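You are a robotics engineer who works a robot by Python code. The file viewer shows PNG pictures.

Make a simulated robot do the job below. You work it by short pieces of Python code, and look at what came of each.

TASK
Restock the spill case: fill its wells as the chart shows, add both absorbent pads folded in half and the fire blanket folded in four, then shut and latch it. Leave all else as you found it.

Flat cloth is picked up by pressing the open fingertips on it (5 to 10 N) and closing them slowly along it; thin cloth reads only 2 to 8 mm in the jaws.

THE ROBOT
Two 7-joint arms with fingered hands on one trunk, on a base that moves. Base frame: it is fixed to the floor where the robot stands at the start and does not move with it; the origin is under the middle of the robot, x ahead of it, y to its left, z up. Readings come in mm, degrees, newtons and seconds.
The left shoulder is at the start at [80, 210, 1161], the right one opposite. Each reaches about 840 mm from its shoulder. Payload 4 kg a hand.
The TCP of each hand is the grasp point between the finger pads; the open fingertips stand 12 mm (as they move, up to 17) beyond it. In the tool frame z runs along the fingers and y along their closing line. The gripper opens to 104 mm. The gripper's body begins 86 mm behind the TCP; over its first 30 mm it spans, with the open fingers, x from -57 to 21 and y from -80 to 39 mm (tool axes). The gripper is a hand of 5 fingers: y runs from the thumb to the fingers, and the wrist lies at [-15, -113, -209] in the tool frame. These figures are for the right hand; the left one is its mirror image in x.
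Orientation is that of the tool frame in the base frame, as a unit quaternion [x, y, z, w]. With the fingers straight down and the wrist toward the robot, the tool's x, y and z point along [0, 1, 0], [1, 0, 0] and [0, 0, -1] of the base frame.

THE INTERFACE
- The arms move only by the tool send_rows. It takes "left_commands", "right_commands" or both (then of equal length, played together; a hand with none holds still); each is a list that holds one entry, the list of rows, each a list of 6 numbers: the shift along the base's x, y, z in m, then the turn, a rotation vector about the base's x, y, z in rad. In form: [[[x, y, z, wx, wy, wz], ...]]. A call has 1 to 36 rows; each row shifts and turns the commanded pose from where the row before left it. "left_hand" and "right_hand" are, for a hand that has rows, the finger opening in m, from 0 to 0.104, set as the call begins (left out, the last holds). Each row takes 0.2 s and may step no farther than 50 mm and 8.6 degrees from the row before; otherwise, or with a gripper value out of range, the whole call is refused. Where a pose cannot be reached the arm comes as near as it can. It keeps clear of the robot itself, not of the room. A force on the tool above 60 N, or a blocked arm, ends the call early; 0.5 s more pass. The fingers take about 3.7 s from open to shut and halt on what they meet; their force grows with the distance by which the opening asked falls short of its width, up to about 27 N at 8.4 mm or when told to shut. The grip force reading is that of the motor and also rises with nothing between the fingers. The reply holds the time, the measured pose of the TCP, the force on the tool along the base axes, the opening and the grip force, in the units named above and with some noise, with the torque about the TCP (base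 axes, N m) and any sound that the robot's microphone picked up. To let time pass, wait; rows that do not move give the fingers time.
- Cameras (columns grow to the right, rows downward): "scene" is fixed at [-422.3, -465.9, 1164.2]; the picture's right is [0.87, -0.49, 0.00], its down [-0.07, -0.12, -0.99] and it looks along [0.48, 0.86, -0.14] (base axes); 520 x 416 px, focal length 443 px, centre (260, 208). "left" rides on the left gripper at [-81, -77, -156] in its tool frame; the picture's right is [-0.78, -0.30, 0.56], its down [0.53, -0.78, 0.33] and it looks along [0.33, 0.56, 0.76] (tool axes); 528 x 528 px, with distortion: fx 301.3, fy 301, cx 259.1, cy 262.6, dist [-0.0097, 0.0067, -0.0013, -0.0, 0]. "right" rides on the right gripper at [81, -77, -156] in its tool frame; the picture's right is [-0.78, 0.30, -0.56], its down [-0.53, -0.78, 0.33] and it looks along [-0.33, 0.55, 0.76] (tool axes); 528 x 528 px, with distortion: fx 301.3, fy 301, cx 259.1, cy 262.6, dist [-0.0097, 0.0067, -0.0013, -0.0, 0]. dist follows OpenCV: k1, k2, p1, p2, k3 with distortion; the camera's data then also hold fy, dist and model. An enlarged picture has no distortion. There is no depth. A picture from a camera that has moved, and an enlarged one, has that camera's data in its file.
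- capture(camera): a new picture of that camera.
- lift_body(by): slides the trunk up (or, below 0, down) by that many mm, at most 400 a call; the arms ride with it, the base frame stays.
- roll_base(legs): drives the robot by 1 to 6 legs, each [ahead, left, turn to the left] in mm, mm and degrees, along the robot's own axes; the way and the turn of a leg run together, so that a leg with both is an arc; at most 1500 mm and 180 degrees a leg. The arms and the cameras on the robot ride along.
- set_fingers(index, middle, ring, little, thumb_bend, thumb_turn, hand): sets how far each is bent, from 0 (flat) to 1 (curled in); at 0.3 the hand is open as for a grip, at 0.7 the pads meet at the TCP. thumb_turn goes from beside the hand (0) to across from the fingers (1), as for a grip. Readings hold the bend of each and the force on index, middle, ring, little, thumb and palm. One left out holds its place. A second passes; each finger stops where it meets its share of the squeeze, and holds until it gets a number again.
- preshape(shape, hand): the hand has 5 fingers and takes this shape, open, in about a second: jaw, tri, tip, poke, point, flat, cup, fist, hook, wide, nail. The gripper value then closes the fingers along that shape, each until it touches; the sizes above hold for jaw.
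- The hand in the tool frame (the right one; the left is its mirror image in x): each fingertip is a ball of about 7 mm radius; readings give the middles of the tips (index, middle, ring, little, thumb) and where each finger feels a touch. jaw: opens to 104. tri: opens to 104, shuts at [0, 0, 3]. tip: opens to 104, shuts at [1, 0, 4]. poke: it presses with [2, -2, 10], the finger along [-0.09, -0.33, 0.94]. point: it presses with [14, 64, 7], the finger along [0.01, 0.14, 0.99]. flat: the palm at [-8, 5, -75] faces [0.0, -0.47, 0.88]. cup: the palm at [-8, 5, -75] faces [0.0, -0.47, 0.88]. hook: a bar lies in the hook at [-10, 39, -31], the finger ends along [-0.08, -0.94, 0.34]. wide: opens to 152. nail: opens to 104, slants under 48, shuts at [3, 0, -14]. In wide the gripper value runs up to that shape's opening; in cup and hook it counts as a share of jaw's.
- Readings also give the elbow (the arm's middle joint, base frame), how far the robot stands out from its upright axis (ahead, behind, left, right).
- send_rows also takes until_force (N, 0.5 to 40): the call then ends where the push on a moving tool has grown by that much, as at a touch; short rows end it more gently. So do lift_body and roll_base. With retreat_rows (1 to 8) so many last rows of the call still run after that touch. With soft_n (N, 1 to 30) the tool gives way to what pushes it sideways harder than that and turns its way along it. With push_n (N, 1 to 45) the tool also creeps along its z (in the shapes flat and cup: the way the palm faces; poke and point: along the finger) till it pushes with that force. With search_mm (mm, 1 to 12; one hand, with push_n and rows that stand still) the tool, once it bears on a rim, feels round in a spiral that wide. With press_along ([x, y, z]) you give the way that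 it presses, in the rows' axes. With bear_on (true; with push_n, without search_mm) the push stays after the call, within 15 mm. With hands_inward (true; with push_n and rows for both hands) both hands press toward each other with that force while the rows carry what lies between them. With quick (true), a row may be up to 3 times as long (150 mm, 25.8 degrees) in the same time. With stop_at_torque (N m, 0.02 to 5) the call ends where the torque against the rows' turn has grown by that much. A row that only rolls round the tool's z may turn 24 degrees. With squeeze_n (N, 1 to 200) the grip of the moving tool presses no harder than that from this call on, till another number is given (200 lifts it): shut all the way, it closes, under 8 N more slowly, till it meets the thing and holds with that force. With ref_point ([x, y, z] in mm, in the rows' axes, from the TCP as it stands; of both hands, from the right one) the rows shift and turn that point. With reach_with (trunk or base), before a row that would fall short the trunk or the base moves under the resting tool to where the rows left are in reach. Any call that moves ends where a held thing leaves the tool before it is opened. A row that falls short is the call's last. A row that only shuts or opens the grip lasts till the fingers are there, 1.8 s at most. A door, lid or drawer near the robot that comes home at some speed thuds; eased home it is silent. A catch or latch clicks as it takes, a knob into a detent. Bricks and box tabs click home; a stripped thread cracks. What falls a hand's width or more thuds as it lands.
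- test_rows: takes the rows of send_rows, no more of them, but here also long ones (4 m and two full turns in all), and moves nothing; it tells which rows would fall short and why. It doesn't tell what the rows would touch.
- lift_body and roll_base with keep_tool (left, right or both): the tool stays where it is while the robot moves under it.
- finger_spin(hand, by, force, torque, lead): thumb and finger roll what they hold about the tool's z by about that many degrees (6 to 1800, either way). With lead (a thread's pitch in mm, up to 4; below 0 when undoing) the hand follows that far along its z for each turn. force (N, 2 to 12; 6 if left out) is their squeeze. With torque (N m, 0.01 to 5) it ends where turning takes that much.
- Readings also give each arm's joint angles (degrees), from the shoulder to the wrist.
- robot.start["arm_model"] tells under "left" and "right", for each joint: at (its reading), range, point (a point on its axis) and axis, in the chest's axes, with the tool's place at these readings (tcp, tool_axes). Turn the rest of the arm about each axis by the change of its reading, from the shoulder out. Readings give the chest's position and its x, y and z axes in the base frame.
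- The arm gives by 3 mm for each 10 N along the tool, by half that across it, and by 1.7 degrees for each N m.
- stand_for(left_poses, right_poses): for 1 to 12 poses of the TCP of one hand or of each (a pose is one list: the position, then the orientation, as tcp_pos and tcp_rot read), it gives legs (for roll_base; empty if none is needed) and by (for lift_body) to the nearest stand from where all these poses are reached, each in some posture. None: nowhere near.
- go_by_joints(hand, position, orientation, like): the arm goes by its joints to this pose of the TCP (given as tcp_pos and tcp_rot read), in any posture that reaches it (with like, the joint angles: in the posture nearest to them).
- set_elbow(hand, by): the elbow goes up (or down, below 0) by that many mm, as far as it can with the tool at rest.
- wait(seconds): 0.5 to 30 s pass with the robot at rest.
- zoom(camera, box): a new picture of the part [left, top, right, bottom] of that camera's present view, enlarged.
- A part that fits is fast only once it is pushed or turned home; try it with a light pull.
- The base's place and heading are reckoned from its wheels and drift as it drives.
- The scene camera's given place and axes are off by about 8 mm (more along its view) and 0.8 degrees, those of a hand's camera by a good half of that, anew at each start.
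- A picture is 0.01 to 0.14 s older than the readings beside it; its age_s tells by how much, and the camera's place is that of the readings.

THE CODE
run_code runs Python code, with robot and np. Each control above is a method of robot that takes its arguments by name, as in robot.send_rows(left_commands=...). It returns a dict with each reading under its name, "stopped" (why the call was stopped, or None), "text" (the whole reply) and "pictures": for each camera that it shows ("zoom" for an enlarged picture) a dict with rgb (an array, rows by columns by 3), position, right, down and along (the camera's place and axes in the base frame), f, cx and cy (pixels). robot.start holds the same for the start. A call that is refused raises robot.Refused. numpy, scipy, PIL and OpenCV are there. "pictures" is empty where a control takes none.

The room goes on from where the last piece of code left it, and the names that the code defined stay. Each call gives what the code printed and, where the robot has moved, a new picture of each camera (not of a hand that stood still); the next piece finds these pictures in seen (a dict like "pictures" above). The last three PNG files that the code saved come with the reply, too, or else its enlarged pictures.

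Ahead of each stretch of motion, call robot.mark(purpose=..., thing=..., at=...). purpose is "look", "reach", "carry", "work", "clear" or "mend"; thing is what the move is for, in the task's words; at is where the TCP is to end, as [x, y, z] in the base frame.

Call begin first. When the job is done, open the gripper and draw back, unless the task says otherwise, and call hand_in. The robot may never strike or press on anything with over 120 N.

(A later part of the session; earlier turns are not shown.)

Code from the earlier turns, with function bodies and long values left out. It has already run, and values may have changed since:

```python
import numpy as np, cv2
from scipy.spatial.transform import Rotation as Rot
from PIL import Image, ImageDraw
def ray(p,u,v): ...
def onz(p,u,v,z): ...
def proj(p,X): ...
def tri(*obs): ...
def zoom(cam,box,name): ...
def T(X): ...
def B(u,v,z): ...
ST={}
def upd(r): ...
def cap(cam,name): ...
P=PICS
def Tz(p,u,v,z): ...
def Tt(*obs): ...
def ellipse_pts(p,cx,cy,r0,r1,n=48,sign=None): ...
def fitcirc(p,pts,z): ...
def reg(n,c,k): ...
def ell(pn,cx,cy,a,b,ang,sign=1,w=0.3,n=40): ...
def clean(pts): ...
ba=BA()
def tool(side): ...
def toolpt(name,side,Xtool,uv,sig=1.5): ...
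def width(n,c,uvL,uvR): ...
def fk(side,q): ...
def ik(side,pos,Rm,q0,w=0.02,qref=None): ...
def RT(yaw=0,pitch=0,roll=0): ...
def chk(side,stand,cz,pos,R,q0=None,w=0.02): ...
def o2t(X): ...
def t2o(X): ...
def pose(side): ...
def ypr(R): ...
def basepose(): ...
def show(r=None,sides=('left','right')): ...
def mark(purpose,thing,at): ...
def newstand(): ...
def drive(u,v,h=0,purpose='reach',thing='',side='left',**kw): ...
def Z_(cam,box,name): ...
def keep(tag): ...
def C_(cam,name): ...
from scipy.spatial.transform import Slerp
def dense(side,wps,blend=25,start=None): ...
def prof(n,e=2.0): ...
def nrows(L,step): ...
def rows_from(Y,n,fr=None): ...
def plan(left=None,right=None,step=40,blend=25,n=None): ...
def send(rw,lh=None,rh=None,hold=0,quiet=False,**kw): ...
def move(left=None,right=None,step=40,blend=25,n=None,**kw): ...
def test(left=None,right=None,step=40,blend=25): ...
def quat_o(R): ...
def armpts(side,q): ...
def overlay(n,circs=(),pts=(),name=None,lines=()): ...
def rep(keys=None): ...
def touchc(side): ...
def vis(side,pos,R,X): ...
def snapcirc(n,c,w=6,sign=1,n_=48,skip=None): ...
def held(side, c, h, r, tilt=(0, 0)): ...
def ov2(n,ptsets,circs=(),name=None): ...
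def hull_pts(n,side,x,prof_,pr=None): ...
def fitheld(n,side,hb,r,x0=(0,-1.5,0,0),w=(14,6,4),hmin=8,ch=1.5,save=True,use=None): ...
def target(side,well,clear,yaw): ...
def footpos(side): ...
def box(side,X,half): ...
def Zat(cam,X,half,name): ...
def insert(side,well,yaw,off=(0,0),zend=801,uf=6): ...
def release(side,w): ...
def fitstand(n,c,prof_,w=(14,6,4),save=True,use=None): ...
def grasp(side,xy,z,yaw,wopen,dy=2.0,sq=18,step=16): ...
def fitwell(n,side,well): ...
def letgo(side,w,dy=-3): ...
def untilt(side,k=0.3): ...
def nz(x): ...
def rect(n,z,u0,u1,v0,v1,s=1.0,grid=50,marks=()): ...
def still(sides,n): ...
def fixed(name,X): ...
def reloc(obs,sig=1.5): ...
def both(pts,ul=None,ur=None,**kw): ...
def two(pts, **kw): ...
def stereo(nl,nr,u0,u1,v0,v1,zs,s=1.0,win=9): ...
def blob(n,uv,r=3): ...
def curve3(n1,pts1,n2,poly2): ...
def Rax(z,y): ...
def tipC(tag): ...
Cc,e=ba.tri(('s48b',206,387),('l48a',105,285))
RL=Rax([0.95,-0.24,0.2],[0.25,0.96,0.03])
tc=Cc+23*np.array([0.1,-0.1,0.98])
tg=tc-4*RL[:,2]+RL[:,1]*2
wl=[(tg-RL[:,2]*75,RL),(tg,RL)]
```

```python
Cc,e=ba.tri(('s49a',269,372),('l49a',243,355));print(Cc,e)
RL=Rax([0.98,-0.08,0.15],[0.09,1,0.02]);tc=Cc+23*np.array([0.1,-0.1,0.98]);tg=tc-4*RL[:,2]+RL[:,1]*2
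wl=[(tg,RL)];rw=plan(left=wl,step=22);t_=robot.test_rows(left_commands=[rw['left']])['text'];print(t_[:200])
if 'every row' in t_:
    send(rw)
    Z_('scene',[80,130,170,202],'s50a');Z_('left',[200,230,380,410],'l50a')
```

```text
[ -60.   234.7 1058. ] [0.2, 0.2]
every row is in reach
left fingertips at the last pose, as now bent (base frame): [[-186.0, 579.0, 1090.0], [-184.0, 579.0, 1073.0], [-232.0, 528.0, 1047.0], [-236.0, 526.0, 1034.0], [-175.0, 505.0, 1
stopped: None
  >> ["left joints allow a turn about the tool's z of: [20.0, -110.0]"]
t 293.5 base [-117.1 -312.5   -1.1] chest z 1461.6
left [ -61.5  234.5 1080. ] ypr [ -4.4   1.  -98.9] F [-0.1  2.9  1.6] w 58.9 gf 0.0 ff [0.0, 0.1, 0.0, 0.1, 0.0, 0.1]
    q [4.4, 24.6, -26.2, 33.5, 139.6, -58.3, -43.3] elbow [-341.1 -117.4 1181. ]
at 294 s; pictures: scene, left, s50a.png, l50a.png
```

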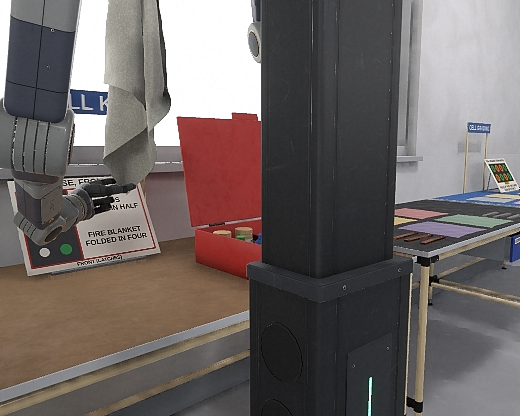

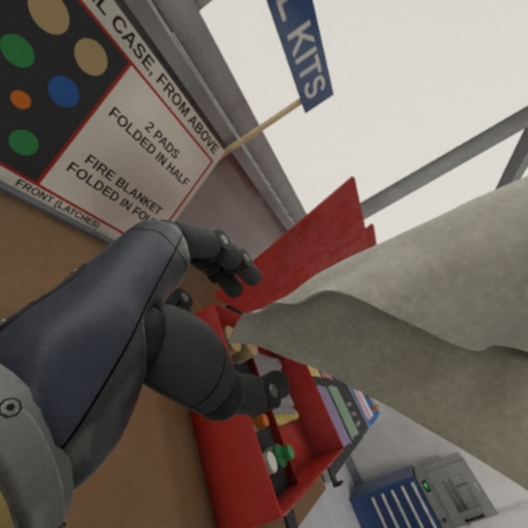

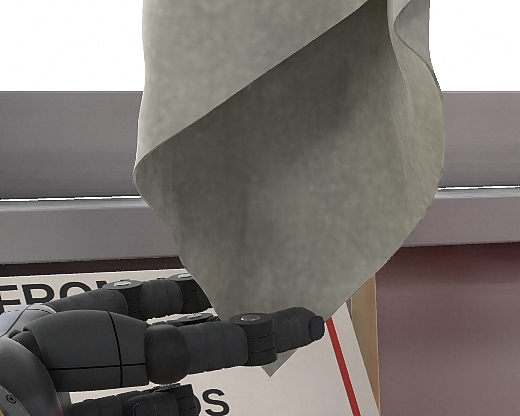

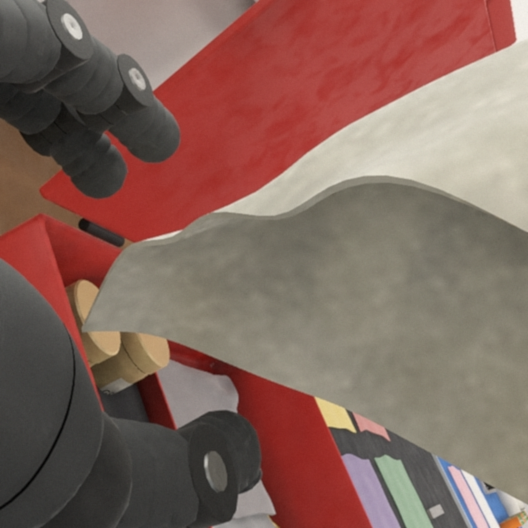

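```python
send({'left':[[0]*6]},lh=0,squeeze_n=25);print(ST['left_fingertips'])
Z_('left',[200,230,380,410],'l51a');Z_('scene',[80,130,170,202],'s51a')
RRh=Rax([-0.85,0.5,0],[0.5,0.85,0])
def slerpR(A,B_,f): return Slerp([0,1],Rot.from_matrix([A,B_]))(f).as_matrix()
RLt=RT(-25,72);RR0=pose('right')[1]
wl=[([-240,200,1250],slerpR(RL,RLt,0.3)),([-280,175,1480],slerpR(RL,RLt,0.65)),([-140,150,1710],RLt)]
wr=[([130,150,1610],slerpR(RR0,RRh,0.3)),([170,165,1380],slerpR(RR0,RRh,0.65)),([70,170,1120],RRh)]
test(left=wl,right=wr,step=34,blend=120)
```

```text
stopped: None
  >> ['left_mean force: [-0.85, 2.96, 1.68]', 'right_mean force: [-1.87, -2.17, -1.29]', "left joints allow a turn about the tool's z of: [20.0, -110.0]"]
t 296.8 base [-117.1 -312.5   -1.1] chest z 1461.6
left [ -62.   234.9 1080. ] ypr [ -4.4   1.  -98.9] F [-1.4  2.8  2.3] w 0.0 gf 24.7 ff [0.0, 0.0, 0.0, 0.0, 0.0, 0.0]
    q [4.4, 24.7, -26.2, 33.4, 139.7, -58.3, -43.4] elbow [-340.8 -116.5 1182. ]
[[-8.6, 0.9, 3.7], [9.3, -2.2, 3.6], [25.1, -6.5, -60.1], [35.8, -8.0, -65.8], [-0.2, -8.1, 3.8]]
24 rows: every row is in reach
left fingertips at the last pose, as now bent (base frame): [[-229.0, 443.0, 1710.0], [-248.0, 445.0, 1707.0], [-277.0, 385.0, 1723.0], [-289.0, 382.0, 1725.0], [-240.0, 442.0, 1702.0]]
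right fingertips at the last pose, as now bent (base frame): [[-44.0, 512.0, 1129.0], [-45.0, 513.0, 1113.0], [21.0, 485.0, 1095.0], [24.0, 482.0, 1083.0], [-48.0, 503.0, 1119.0]]
at 297 s; pictures: scene, left, l51a.png, s51a.png
```

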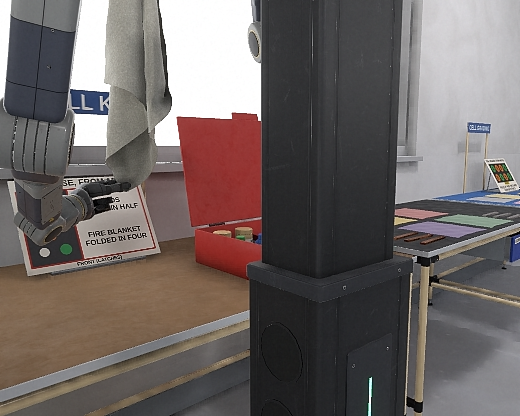

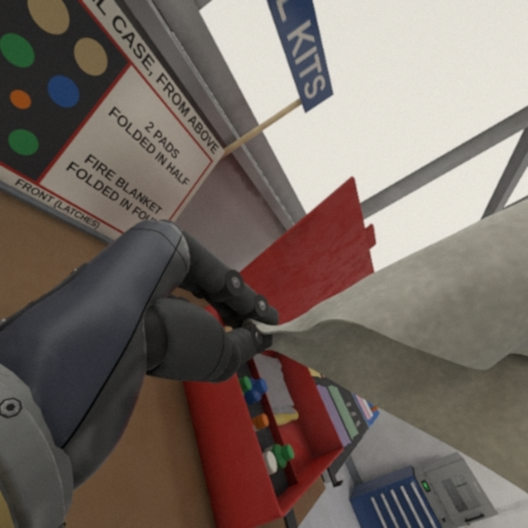

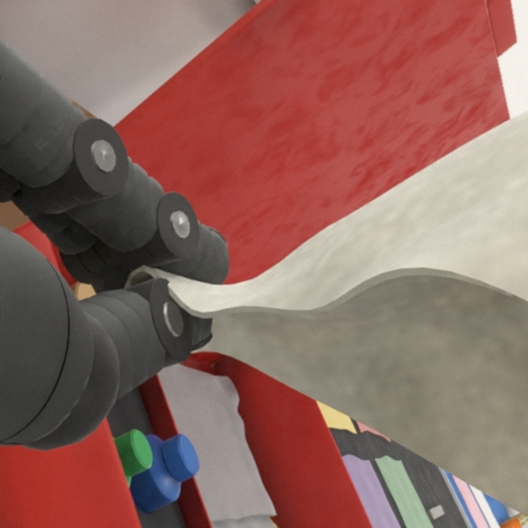

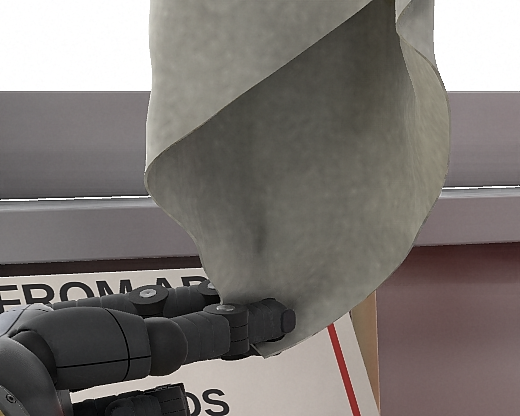

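```python
mark('work','fire blanket',wl[-1][0])
r=move(left=wl,right=wr,step=34,blend=120)
```

```text
stopped: None
  >> ["left joints allow a turn about the tool's z of: [80.0, -50.0]", "right joints allow a turn about the tool's z of: [200.0, -100.0]"]
t 303.7 base [-117.1 -312.5   -1.1] chest z 1460.2
left [-139.3  149.7 1709.8] ypr [-25.3  71.7   0.5] F [0.2 0.8 1.7] w 0.0 gf 25.1 ff [0.1, 0.0, 0.1, 0.0, 0.0, 0.1]
    q [16.9, 91.0, -29.7, 117.8, 22.6, -80.2, 40.6] elbow [-416.7   61.2 1448. ]
right [  69.6  170.6 1121.1] ypr [-30.4   0.2  90. ] F [-1.4 -2.4 -0.7] w 0.0 gf 24.9 ff [0.0, 0.0, 0.1, 0.1, 0.0, 0.0]
    q [34.5, -10.1, -7.4, 84.2, 101.5, -52.6, -20.4] elbow [  53.3 -293.9 1168. ]
at 304 s; pictures: scene, right, left
```

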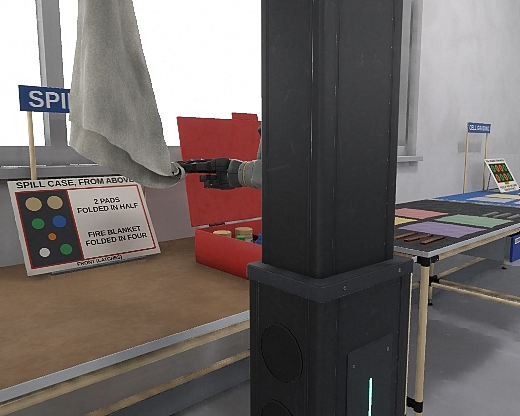

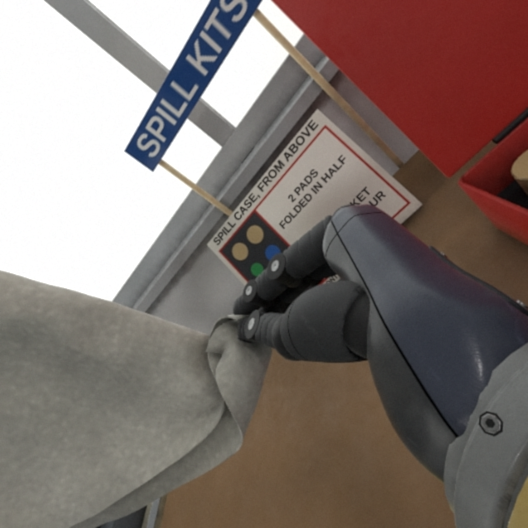

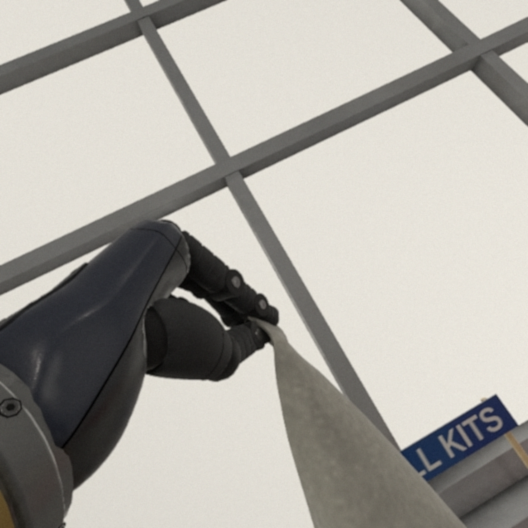

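```python
keep('52')
mark('reach','fire blanket corner',[110,110,1200])
send(still(('right',),3),rh=60,quiet=True)
RRh=Rax([-0.93,0.36,0],[0.36,0.93,0])
move(right=[([120,110,1200],RRh)],step=25,quiet=True)
show(robot.wait(seconds=4))
Z_('scene',[20,40,230,230],'s53a')
```

```text
stopped: None
  >> ['left_mean force: [-0.16, 0.79, 1.52]', 'right_mean force: [-1.76, -3.17, -0.45]']
t 311.2 base [-117.1 -312.5   -1.1] chest z 1460.2
left [-138.7  149.7 1709.9] ypr [-25.5  71.7   0.8] F [0.1 0.8 1.5] w 0.0 gf 25.3 ff [0.0, 0.0, 0.0, 0.0, 0.0, 0.0]
    q [16.9, 91.0, -29.7, 117.8, 22.6, -80.2, 40.6] elbow [-416.7   61.2 1448. ]
right [ 120.6  110.2 1200.1] ypr [-21.6  -0.2  90. ] F [-2.5 -2.7 -0.5] w 58.9 gf 0.1 ff [0.1, 0.1, 0.0, 0.0, 0.0, 0.0]
    q [38.8, -7.6, 7.2, 97.6, 90.9, -78.8, 0.2] elbow [  52.8 -278.4 1166. ]
at 311 s; pictures: scene, right, s53a.png
```

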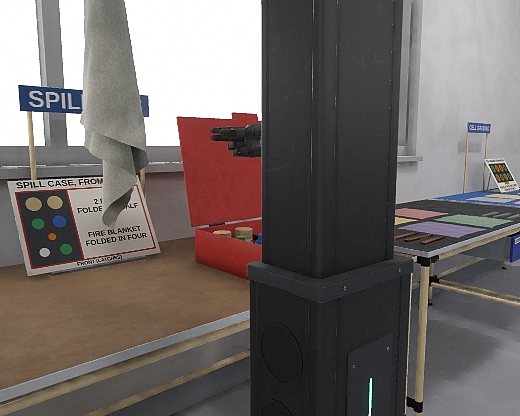

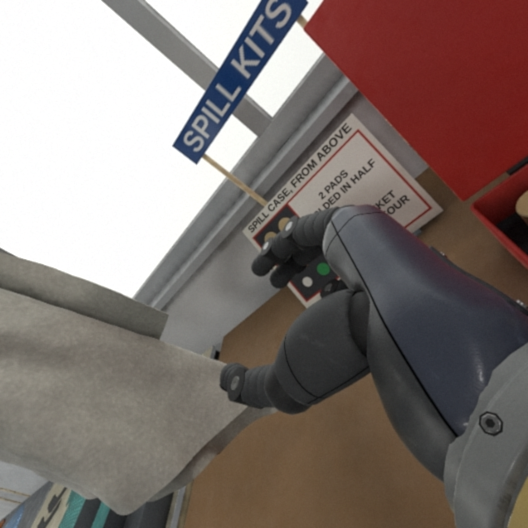

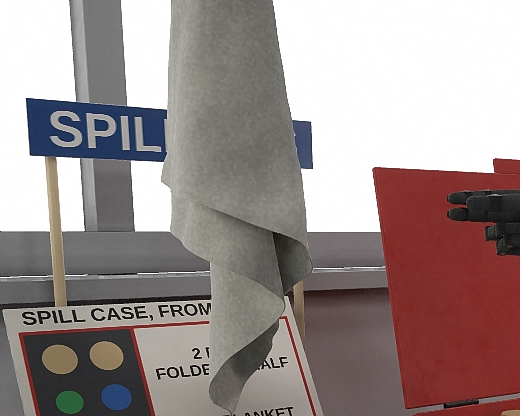

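```python
keep('53')
Z_('right',[0,230,298,528],'r53a')
Z_('scene',[70,0,170,170],'s53b')
C_('left','left53')
print(ba.onplane('s53a',(161,181),1,140),ba.onplane('right53',(167,313),0,-130))
```

```text
[-192.5  140.  1214.1] [-130.   287.2 1196.3]
at 312 s; pictures: r53a.png, s53b.png, left53.png
```

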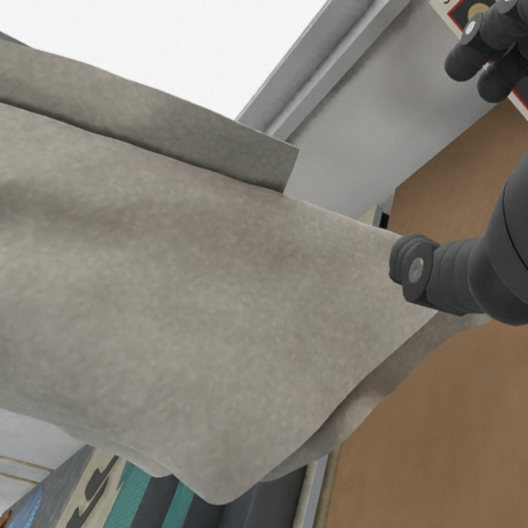

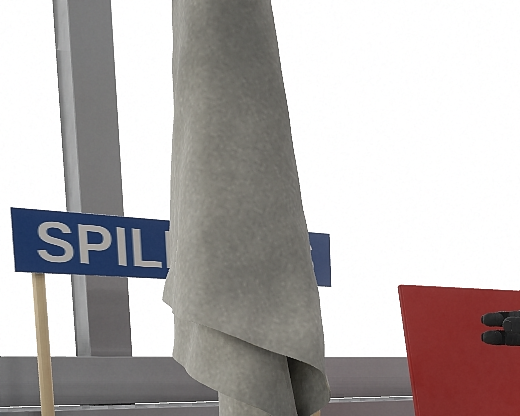

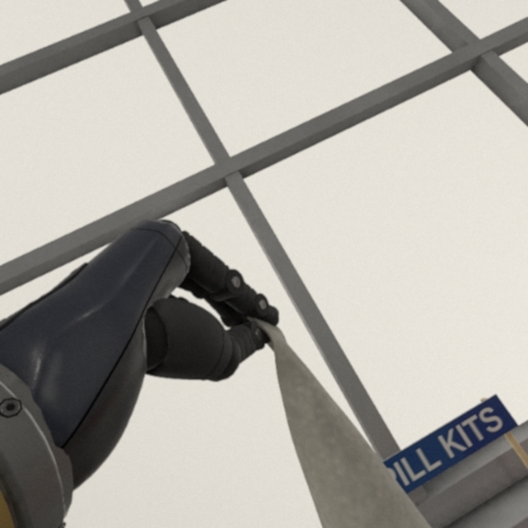

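```python
print(ba.tri(('s53b',163,301),('r53a',298,148)))
for yw in (-90,-105,-115):
    print(yw,chk('left',basepose(),1461,[-130,130,1710],RT(yw,72),q0=ST['left_joint angles']))
wl=[([-130,135,1710],RT(-100,72))];rw=plan(left=wl,step=24);t_=robot.test_rows(left_commands=[rw['left']])['text'];print(t_[:200])
if 'every row' in t_:
    mark('work','fire blanket',wl[0][0]);send(rw,quiet=True);show(robot.wait(seconds=4))
    Z_('scene',[40,40,230,220],'s54a');Z_('right',[0,230,298,528],'r54a')
```

```text
(array([-134.3,  288.1, 1207.6]), [14.0, 14.0])
-90 (array([ 10.1,  77.8,  -3.7,  81.6, 105.9, -71.7, -21.9]), np.float64(0.002264767608656668), np.float64(43.29208584624992), array([-370.2,   54.4, 1379.3]))
-105 (array([  4.3,  82. ,   0.9,  66.3, 114.8, -83.6, -29.7]), np.float64(0.0009075925442632819), np.float64(31.35147080456548), array([-340.2,   62.9, 1400.6]))
-115 (array([  1.5,  86. ,   2.2,  55. , 120.1, -91.6, -33.7]), np.float64(0.001401853924568145), np.float64(23.394362133160314), array([-325. ,   66.9, 1421. ]))
every row is in reach
left fingertips at the last pose, as now bent (base frame): [[-223.0, 420.0, 1711.0], [-226.0, 438.0, 1706.0], [-292.0, 451.0, 1726.0], [-299.0, 463.0, 1727.0], [-227.0, 427.0, 1
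stopped: None
  >> ['left_mean force: [1.92, 2.53, 0.51]', 'right_mean force: [-1.9, -2.91, 0.08]']
t 319.6 base [-117.1 -312.5   -1.1] chest z 1461.1
left [-130.1  135.  1710. ] ypr [-99.5  72.4  -0.2] F [2.4 2.  0.5] w 0.0 gf 25.1 ff [0.0, 0.1, 0.0, 0.0, 0.0, 0.0]
    q [9.6, 80.4, -5.8, 72.6, 116.9, -75.6, -28.5] elbow [-370.9   64.  1391. ]
right [ 120.6  110.2 1200.1] ypr [-21.6  -0.2  90. ] F [-2.5 -2.4  0.1] w 58.9 gf 0.1 ff [0.0, 0.0, 0.0, 0.0, 0.0, 0.0]
    q [38.9, -7.6, 7.2, 97.5, 91.0, -78.8, 0.0] elbow [  52.8 -278.4 1166. ]
at 320 s; pictures: scene, left, s54a.png, r54a.png
```

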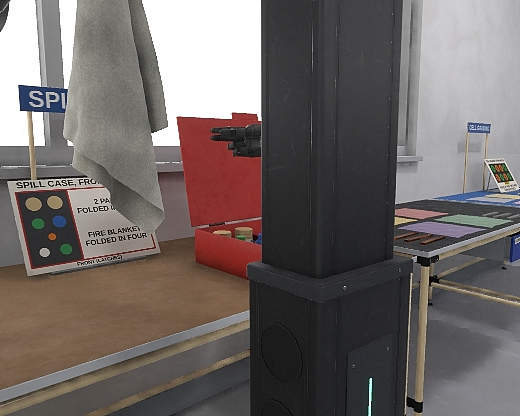

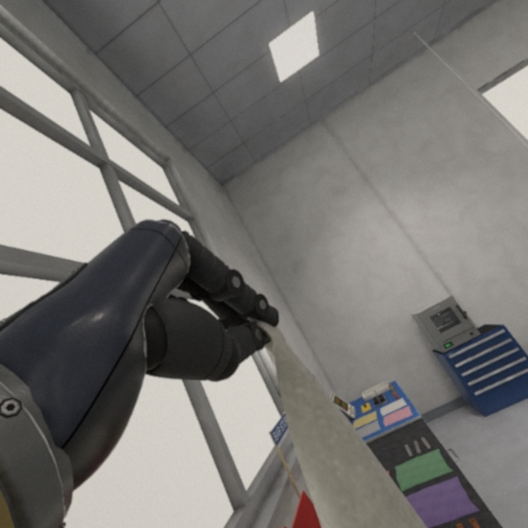

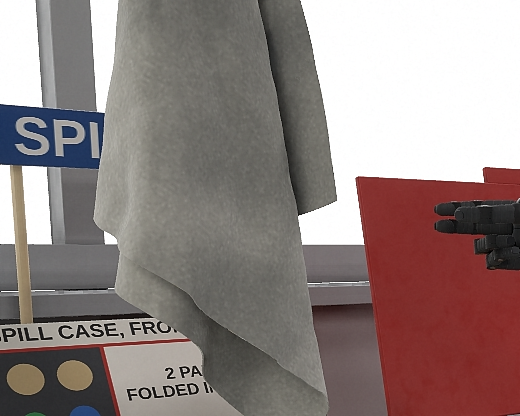

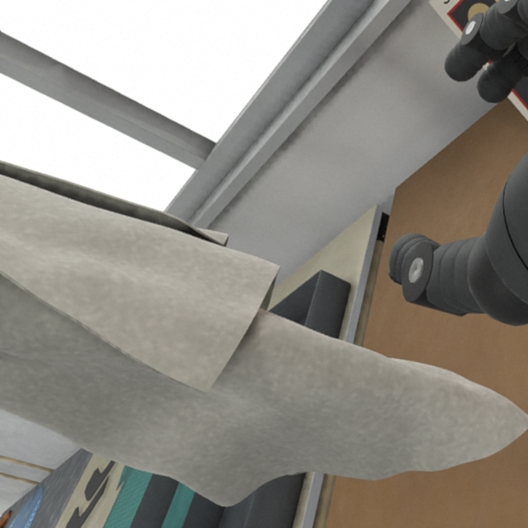

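```python
keep('54')
for q in ((207,391),(280,265),(228,235)):
    print(q,ba.tri(('s54a',336,202),('r54a',*q)), ba.onz('r54a',q,1205))
Z_('scene',[130,80,190,150],'s54b');Z_('right',[60,330,200,470],'r54b')
```

```text
(207, 391) (array([ -42.5,   69. , 1208.7]), [1.9, 1.9]) [ -64.6   76.1 1205. ]
(280, 265) (array([ -12.6,  119.2, 1208.7]), [0.6, 0.6]) [ -22.9  125.  1205. ]
(228, 235) (array([ -13. ,  123.1, 1223.2]), [14.0, 14.0]) [-192.5  224.8 1205. ]
at 320 s; pictures: s54b.png, r54b.png
```

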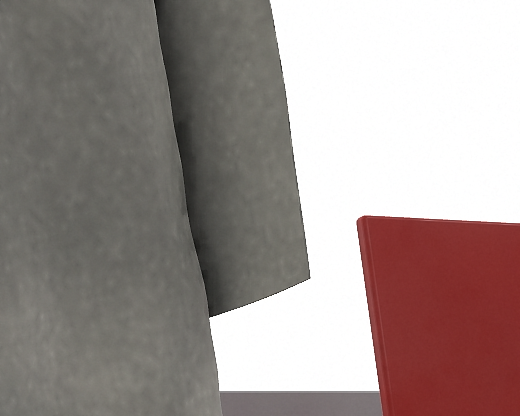

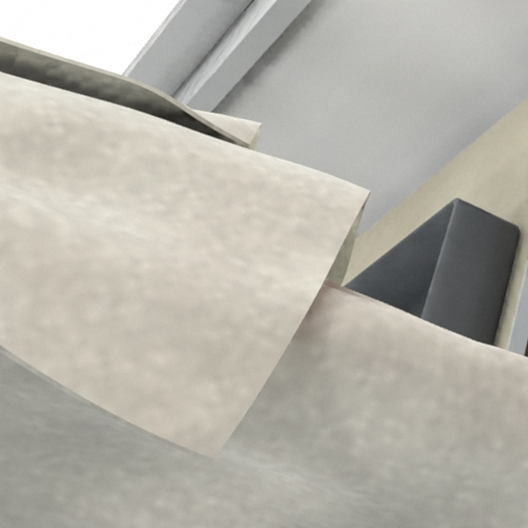

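```python
RRg=Rax([-0.42,0.91,0],[0.91,0.42,0]);tc=np.array([-44,88,1227.])
wr=[([70,10,1220],slerpR(RRh,RRg,0.5)),(tc-RRg[:,2]*95,RRg)]
print(chk('right',basepose(),1461,tc,RRg,q0=ST['right_joint angles']),chk('right',basepose(),1461,wr[-1][0],RRg,q0=ST['right_joint angles']))
rw=plan(right=wr,step=30,blend=60);t_=robot.test_rows(right_commands=[rw['right']])['text'];print(t_[:200])
if 'every row' in t_:
    mark('reach','fire blanket corner',tc);send(rw,rh=46)
    upd(robot.wait(seconds=1.0))
    Z_('scene',[110,70,210,150],'s55b');Zat('right',tc,100,'r55b')
```

```text
(array([ 52.6, -64.8, -39.7, 111.2, 141.9, -29.6, -93.2]), np.float64(0.004538048482536294), np.float64(1.1928915177648918), array([-121. , -413.8, 1347.1])) (array([ 28.8, -66. , -23.4, 116.5, 164. , -36.9, -98.3]), np.float64(12.522432055652416), np.float64(1.4210854715202004e-14), array([ -38.2, -486.9, 1355.3]))
right hand would fall short: row 8, 10 (row 8: the arm would meet the robot's body; short by 16.0 mm and 5.0 degrees; another posture of the arm reaches the last pose; with reach_with the robot looks
at 320 s; pictures: scene
```

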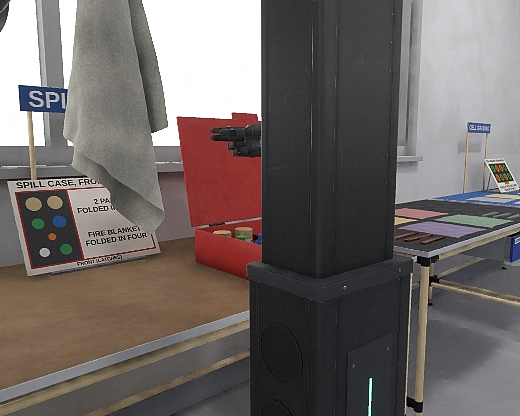

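```python
wl=[([-130,140,1710],RT(-52,72))]
mark('work','fire blanket',wl[0][0]);move(left=wl,step=20,quiet=True);show(robot.wait(seconds=5))
Z_('scene',[90,60,220,190],'s56a');Z_('right',[0,230,298,528],'r56a')
```

```text
stopped: None
  >> ['left_mean force: [0.67, 1.49, 3.22]', 'right_mean force: [-1.55, -3.47, 0.26]']
t 328.1 base [-117.1 -312.5   -1.1] chest z 1461.0
left [-130.4  140.  1710.1] ypr [-51.6  71.8  -0.5] F [1.  1.3 3.2] w 0.0 gf 24.7 ff [0.1, 0.0, 0.0, 0.0, 0.0, 0.0]
    q [24.4, 81.3, -21.1, 110.4, 60.5, -56.5, 20.6] elbow [-447.7   42.7 1397. ]
right [ 120.4  110.1 1200.2] ypr [-21.6  -0.2  90. ] F [-2.3 -3.   0.3] w 58.9 gf 0.1 ff [0.0, 0.0, 0.0, 0.0, 0.0, 0.0]
    q [38.8, -7.6, 7.2, 97.5, 91.0, -78.8, 0.1] elbow [  52.8 -278.4 1166. ]
at 328 s; pictures: scene, left, s56a.png, r56a.png
```

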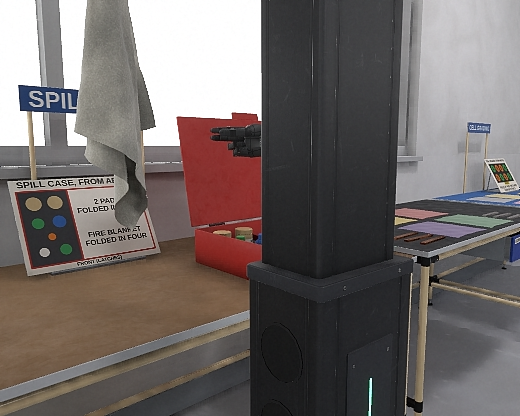

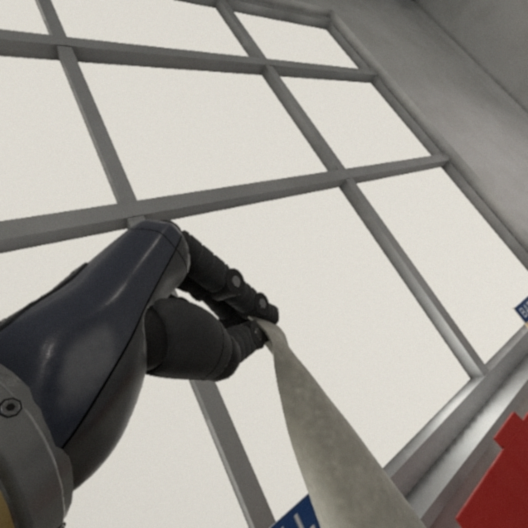

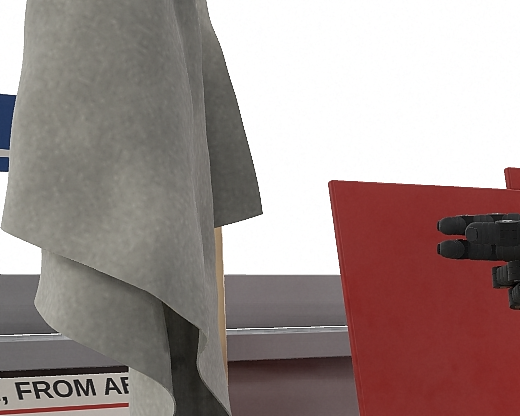

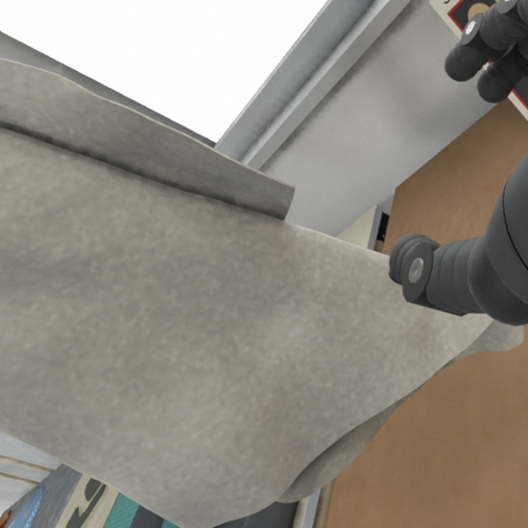

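```python
keep('56')
Bc,e=ba.tri(('s56a',262,213),('r56a',295,187));print(Bc,e)
for z in (1205,1200,1195): print(z,ba.onz('r56a',(284,220),z))
for v in (200,230,260): print(v,ba.onplane('s56a',(214,227),1,v))
curve3('s56a',[(255,170),(243,115),(228,65)],'r56a',[(295,187),(250,165),(200,140),(140,113),(80,85),(40,66),(0,57)]);
Z_('scene',[130,90,180,140],'s56b');Z_('right',[100,290,200,390],'r56b')
```

```text
[ -16.5  166.5 1213.5] [1.0, 1.0]
1205 [ -47.5  165.  1205. ]
1200 [ -65.9  176.9 1200. ]
1195 [ -84.2  188.9 1195. ]
200 [ -35.9  200.  1203.4]
230 [ -20.7  230.  1204.5]
260 [  -5.5  260.  1205.6]
   (255, 170) [251. 165.] (array([ -19.6,  168.1, 1241.7]), [0.2, 0.2])
   (243, 115) [186. 134.] (array([ -25.4,  171.6, 1278.9]), [0.0, 0.0])
   (228, 65) [126. 106.] (array([ -33.3,  175.6, 1311.9]), [0.1, 0.1])
at 328 s; pictures: s56b.png, r56b.png
```

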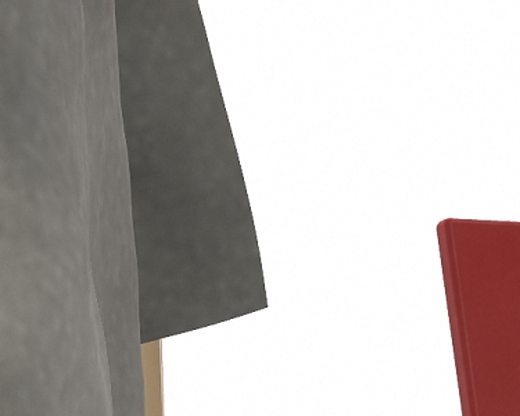

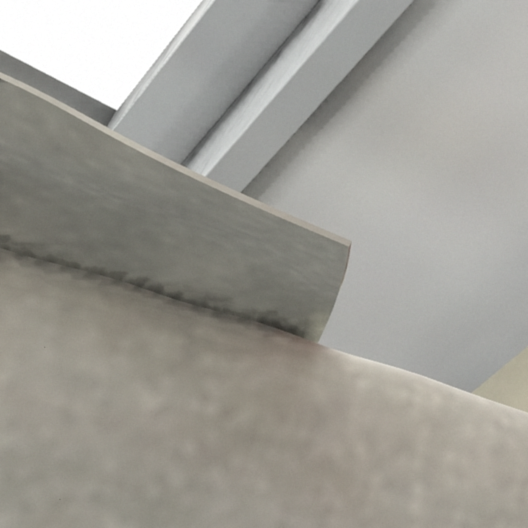

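```python
RRg=Rax([-0.93,0.36,0],[0.36,0.93,0]);tc=Bc+np.array([-17,5,17.]);tg=tc-4*RRg[:,2]+RRg[:,1]*1
mark('reach','fire blanket corner',tg)
move(right=[(tg-RRg[:,2]*60,RRg),(tg,RRg)],step=24,blend=30,rh=44)
Z_('scene',[125,85,205,149],'s57b');Z_('right',[150,230,330,410],'r57b')
```

```text
stopped: None
  >> ["right joints allow a turn about the tool's z of: [160.0, -170.0]"]
t 330.3 base [-117.1 -312.5   -1.1] chest z 1460.7
right [ -29.5  171.  1230. ] ypr [-21.2   0.4  90.1] F [-1.7 -2.8 -0.1] w 42.9 gf 0.2 ff [0.0, 0.0, 0.0, 0.1, 0.1, 0.0]
    q [28.4, -11.0, -18.2, 105.2, 82.3, -44.1, 6.1] elbow [  61.4 -303.  1170. ]
at 330 s; pictures: scene, right, s57b.png, r57b.png
```

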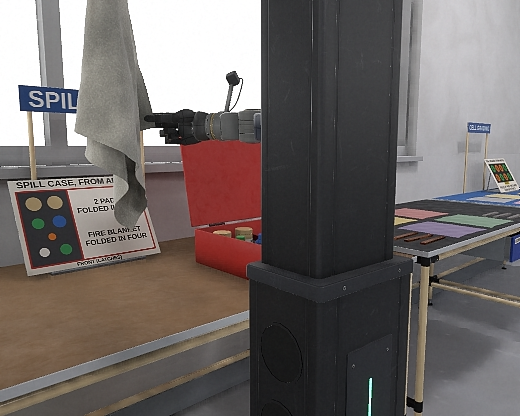

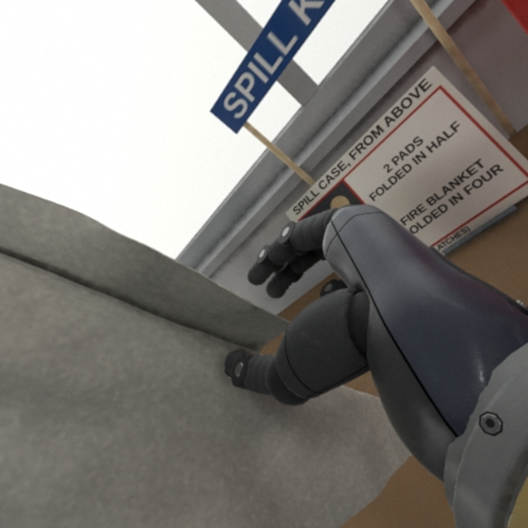

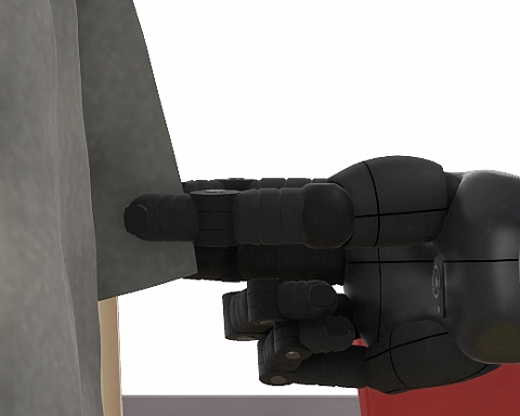

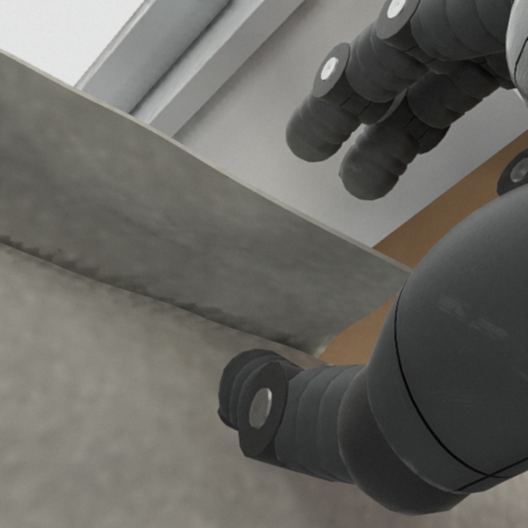

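```python
send({'right':[[0]*6]},rh=0,squeeze_n=25);print(ST['right_fingertips'])
Z_('right',[150,230,330,410],'r58b')
RL0,RR0=pose('left')[1],pose('right')[1];print('span',np.linalg.norm(pose('left')[0]-pose('right')[0]))
RL1,RR1=RT(-8,45),RT(8,45);cu=-120
wl=[([-230,185,1630],slerpR(RL0,RL1,0.35)),([-315,230,1510],slerpR(RL0,RL1,0.7)),([cu-236,250,1385],RL1)]
wr=[([45,205,1265],slerpR(RR0,RR1,0.35)),([100,238,1325],slerpR(RR0,RR1,0.7)),([cu+236,250,1385],RR1)]
Yl,_=dense('left',wl,80);Yr,_=dense('right',wr,80);f=np.linspace(0,1,11)
print([round(np.linalg.norm(Yl[int(x*(len(Yl)-1)),:3]-Yr[int(x*(len(Yr)-1)),:3])) for x in f])
test(left=wl,right=wr,step=28,blend=80)
```

```text
stopped: None
  >> ['left_mean force: [0.77, 1.56, 3.15]', 'right_mean force: [-1.13, -2.91, 0.08]', "right joints allow a turn about the tool's z of: [160.0, -170.0]"]
t 333.0 base [-117.1 -312.4   -1.1] chest z 1460.7
right [ -30.3  171.  1230.5] ypr [-21.1   0.4  90.1] F [-2.3 -2.5  0.1] w 0.0 gf 24.6 ff [0.1, 0.0, 0.1, 0.0, 0.1, 0.0]
    q [28.4, -10.9, -18.3, 105.2, 82.2, -44.0, 6.2] elbow [  61.4 -303.  1170. ]
[[9.8, 1.1, 3.7], [-8.1, 5.3, 5.4], [-25.1, -7.4, -60.3], [-36.8, -7.9, -65.4], [0.0, -6.9, 3.9]]
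span 491.07352809940784
[491, 471, 459, 451, 445, 441, 442, 447, 450, 457, 472]
20 rows: every row is in reach
left fingertips at the last pose, as now bent (base frame): [[-463.0, 497.0, 1384.0], [-482.0, 489.0, 1381.0], [-493.0, 441.0, 1428.0], [-505.0, 435.0, 1432.0], [-472.0, 491.0, 1381.0]]
right fingertips at the last pose, as now bent (base frame): [[-24.0, 596.0, 1383.0], [-8.0, 606.0, 1385.0], [28.0, 560.0, 1424.0], [40.0, 560.0, 1429.0], [-12.0, 595.0, 1378.0]]
at 333 s; pictures: scene, right, r58b.png
```

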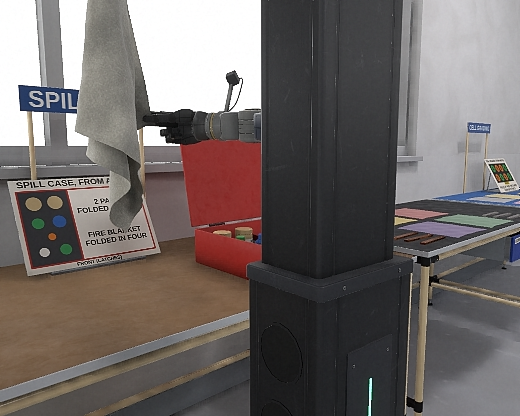

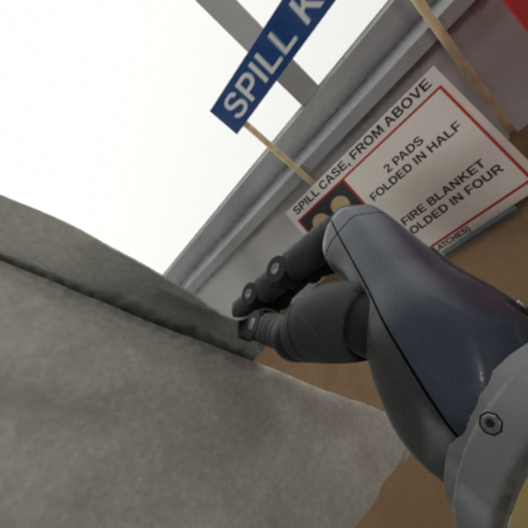

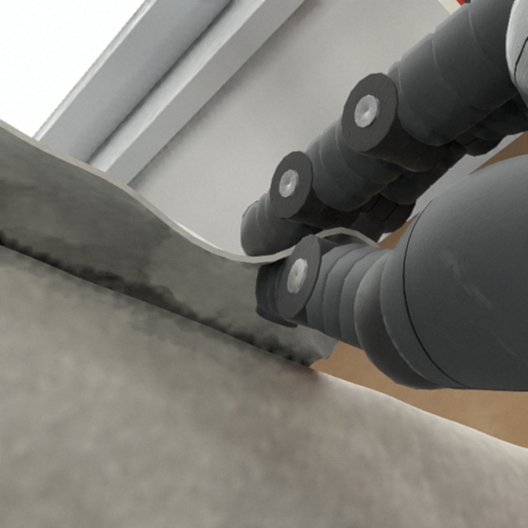

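```python
mark('work','fire blanket',wl[-1][0])
move(left=wl,right=wr,step=28,blend=80)
upd(robot.wait(seconds=2))
Z_('scene',[0,20,290,252],'s59a')
```

```text
stopped: None
  >> ["left joints allow a turn about the tool's z of: [210.0, -240.0]", "right joints allow a turn about the tool's z of: [240.0, -210.0]"]
t 338.0 base [-117.1 -312.5   -1.1] chest z 1460.7
left [-355.2  250.6 1384.5] ypr [-8.3 45.2  0.7] F [0.6 0.3 2.6] w 0.0 gf 25.6 ff [0.1, 0.0, 0.0, 0.0, 0.0, 0.0]
    q [49.8, 33.1, -37.2, 121.4, 28.7, -61.7, 2.7] elbow [-447.5 -133.9 1201. ]
right [ 116.6  249.8 1384.5] ypr [ 8.1 44.7  0.2] F [-2.2 -1.6 -0.2] w 0.0 gf 25.1 ff [0.0, 0.0, 0.2, 0.0, 0.1, 0.1]
    q [30.8, 30.1, -19.5, 119.6, 26.7, -65.3, -4.8] elbow [ 170.4 -125.  1192. ]
at 340 s; pictures: scene, right, left, s59a.png
```

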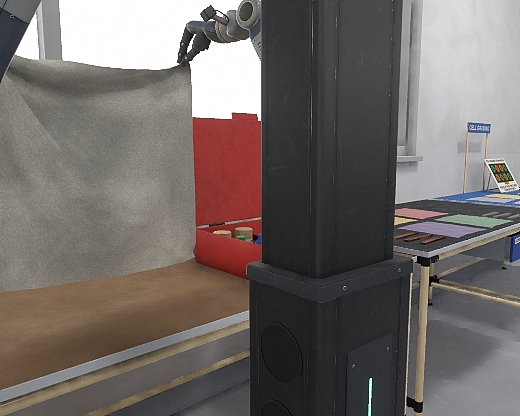

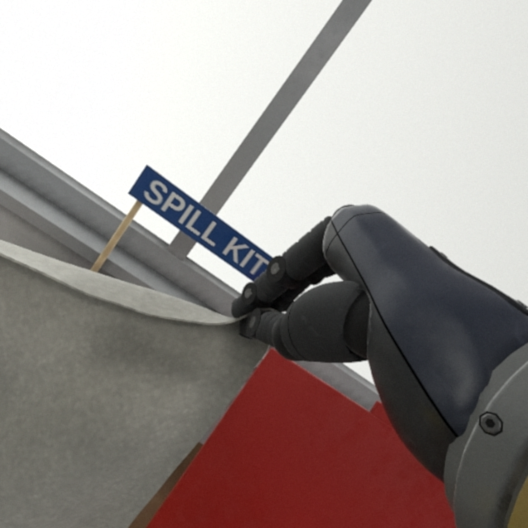

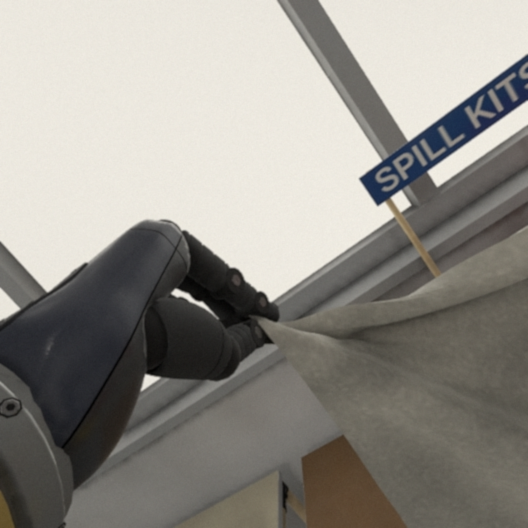

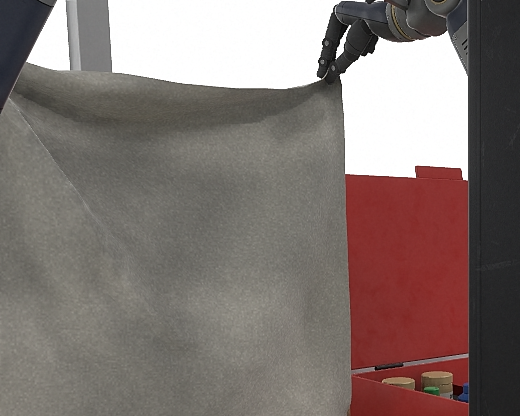

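```python
keep('59')
Z_('scene',[0,220,220,320],'s59b')
print(ba.onplane('scene59',[(196,258),(100,283),(0,291)],1,255))
def BL(pts,hw=243,**kw):
    return dict(left=[([cu-hw,v,z],RT(-8,pt,kw.get('roll',0))) for v,z,pt in pts],right=[([cu+hw,v,z],RT(8,pt)) for v,z,pt in pts])
test(**BL([(185,1330,42),(215,1295,40),(455,1050,24)]),step=22)
```

```text
[[ 140.6  255.   868. ]
 [-125.4  255.   854.1]
 [-328.8  255.   880.6]]
24 rows: every row is in reach
left fingertips at the last pose, as now bent (base frame): [[-516.0, 695.0, 1047.0], [-536.0, 684.0, 1047.0], [-549.0, 657.0, 1107.0], [-561.0, 652.0, 1113.0], [-524.0, 688.0, 1048.0]]
right fingertips at the last pose, as now bent (base frame): [[-63.0, 797.0, 1046.0], [-46.0, 807.0, 1047.0], [-18.0, 779.0, 1108.0], [-6.0, 781.0, 1111.0], [-52.0, 796.0, 1044.0]]
at 341 s; pictures: scene, s59b.png
```

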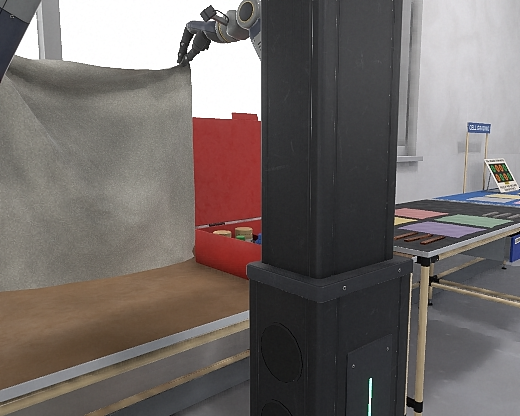

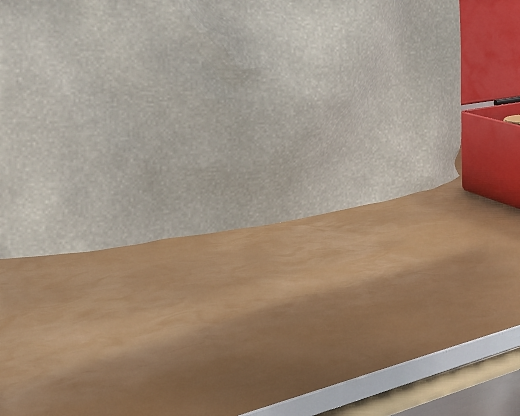

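```python
w_=BL([(170,1345,45),(178,1312,43),(240,1275,40),(468,1055,26)])
rw=plan(**w_,step=20,blend=24);t_=robot.test_rows(left_commands=[rw['left'][:36]],right_commands=[rw['right'][:36]])['text'];print(len(rw['left']),t_[:200])
if 'every row' in t_:
    mark('work','fire blanket',w_['left'][-1][0]);send(rw)
    Z_('scene',[0,170,270,386],'s60a')
```

```text
28 every row is in reach
left fingertips at the last pose, as now bent (base frame): [[-519.0, 708.0, 1053.0], [-539.0, 697.0, 1053.0], [-552.0, 667.0, 1112.0], [-563.0, 663.0, 1117.0], [-527.0, 701.0, 1
stopped: None
  >> ["left joints allow a turn about the tool's z of: [0.0, 0.0]", "right joints allow a turn about the tool's z of: [0.0, 0.0]"]
t 347.8 base [-117.1 -312.5   -1.1] chest z 1461.2
left [-363.2  468.8 1055.7] ypr [-7.9 26.3 -0.1] F [ 0.3 -0.4 -0.8] w 0.0 gf 25.0 ff [0.0, 0.0, 0.1, 0.0, 0.0, 0.0]
    q [23.2, 52.7, -52.5, 29.0, 72.1, -11.0, -33.1] elbow [-427.5  -16.4 1270. ]
right [ 123.3  468.7 1055.1] ypr [ 7.9 25.9  0. ] F [-0.1 -1.5  0.2] w 0.0 gf 25.4 ff [0.0, 0.1, 0.0, 0.1, 0.1, 0.1]
    q [13.1, 52.1, -28.8, 23.8, 64.7, -14.3, -45.3] elbow [ 159.3  -17.7 1263. ]
at 348 s; pictures: scene, right, left, s60a.png
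```

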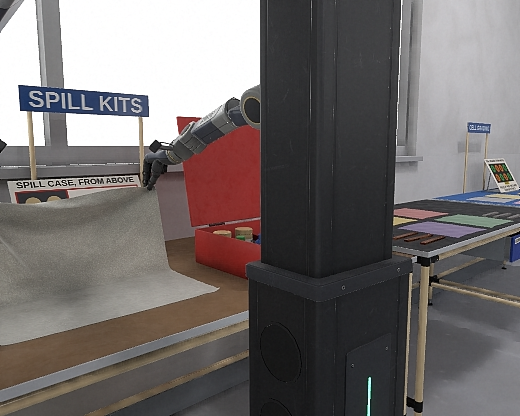

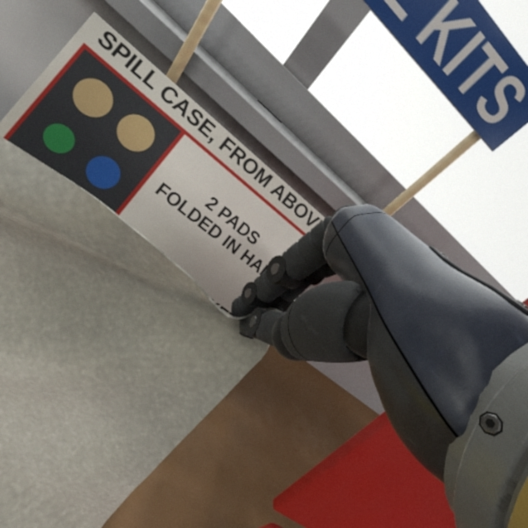

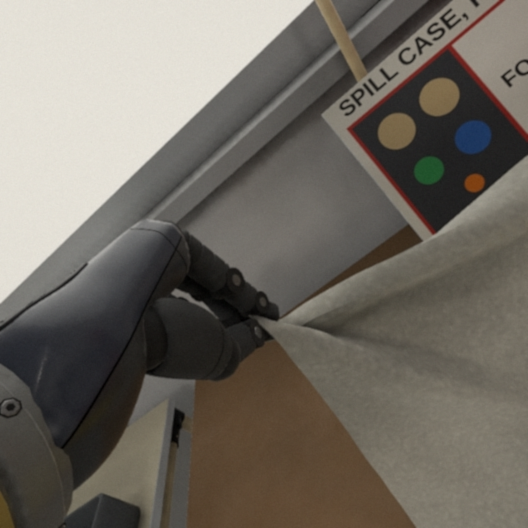

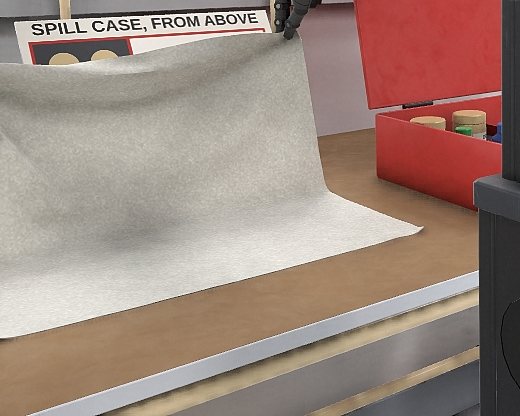

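```python
keep('60')
print(ba.onz('s60a',[(423,230),(300,262),(150,302),(0,338),(330,192)],802))
w_=BL([(420,1040,22),(310,965,12)])
move(**w_,step=18,blend=30)
for k,c in (('left','left61'),('right','right61')): C_(k,c)
Image.fromarray(np.hstack([rect(n,802,-450,210,120,540,0.8) for n in('left61','right61')])).save('rect.png')
```

```text
[[ 146.9  157.7  802. ]
 [ -35.1  160.   802. ]
 [-212.9  159.6  802. ]
 [-352.1  169.   802. ]
 [ 150.3  404.5  802. ]]
stopped: None
  >> ["left joints allow a turn about the tool's z of: [70.0, -120.0]", "right joints allow a turn about the tool's z of: [110.0, -70.0]"]
t 351.5 base [-117.1 -312.5   -1.1] chest z 1460.8
left [-362.5  309.4  965.1] ypr [-7.7 11.8 -0.4] F [ 1.1  1.2 -1.3] w 0.0 gf 24.9 ff [0.0, 0.0, 0.0, 0.0, 0.1, 0.0]
    q [43.8, 27.8, -54.3, 60.4, 29.7, -29.7, -8.5] elbow [-426.3 -139.8 1190. ]
right [123.4 309.1 965.3] ypr [ 7.9 11.8  0. ] F [-0.5  0.2 -0.3] w 0.0 gf 24.6 ff [0.1, 0.0, 0.0, 0.1, 0.0, 0.0]
    q [26.0, 24.4, -29.3, 58.3, 26.4, -32.4, -19.2] elbow [ 151.8 -143.3 1180. ]
at 352 s; pictures: scene, right, left, left61.png, right61.png, rect.png
```

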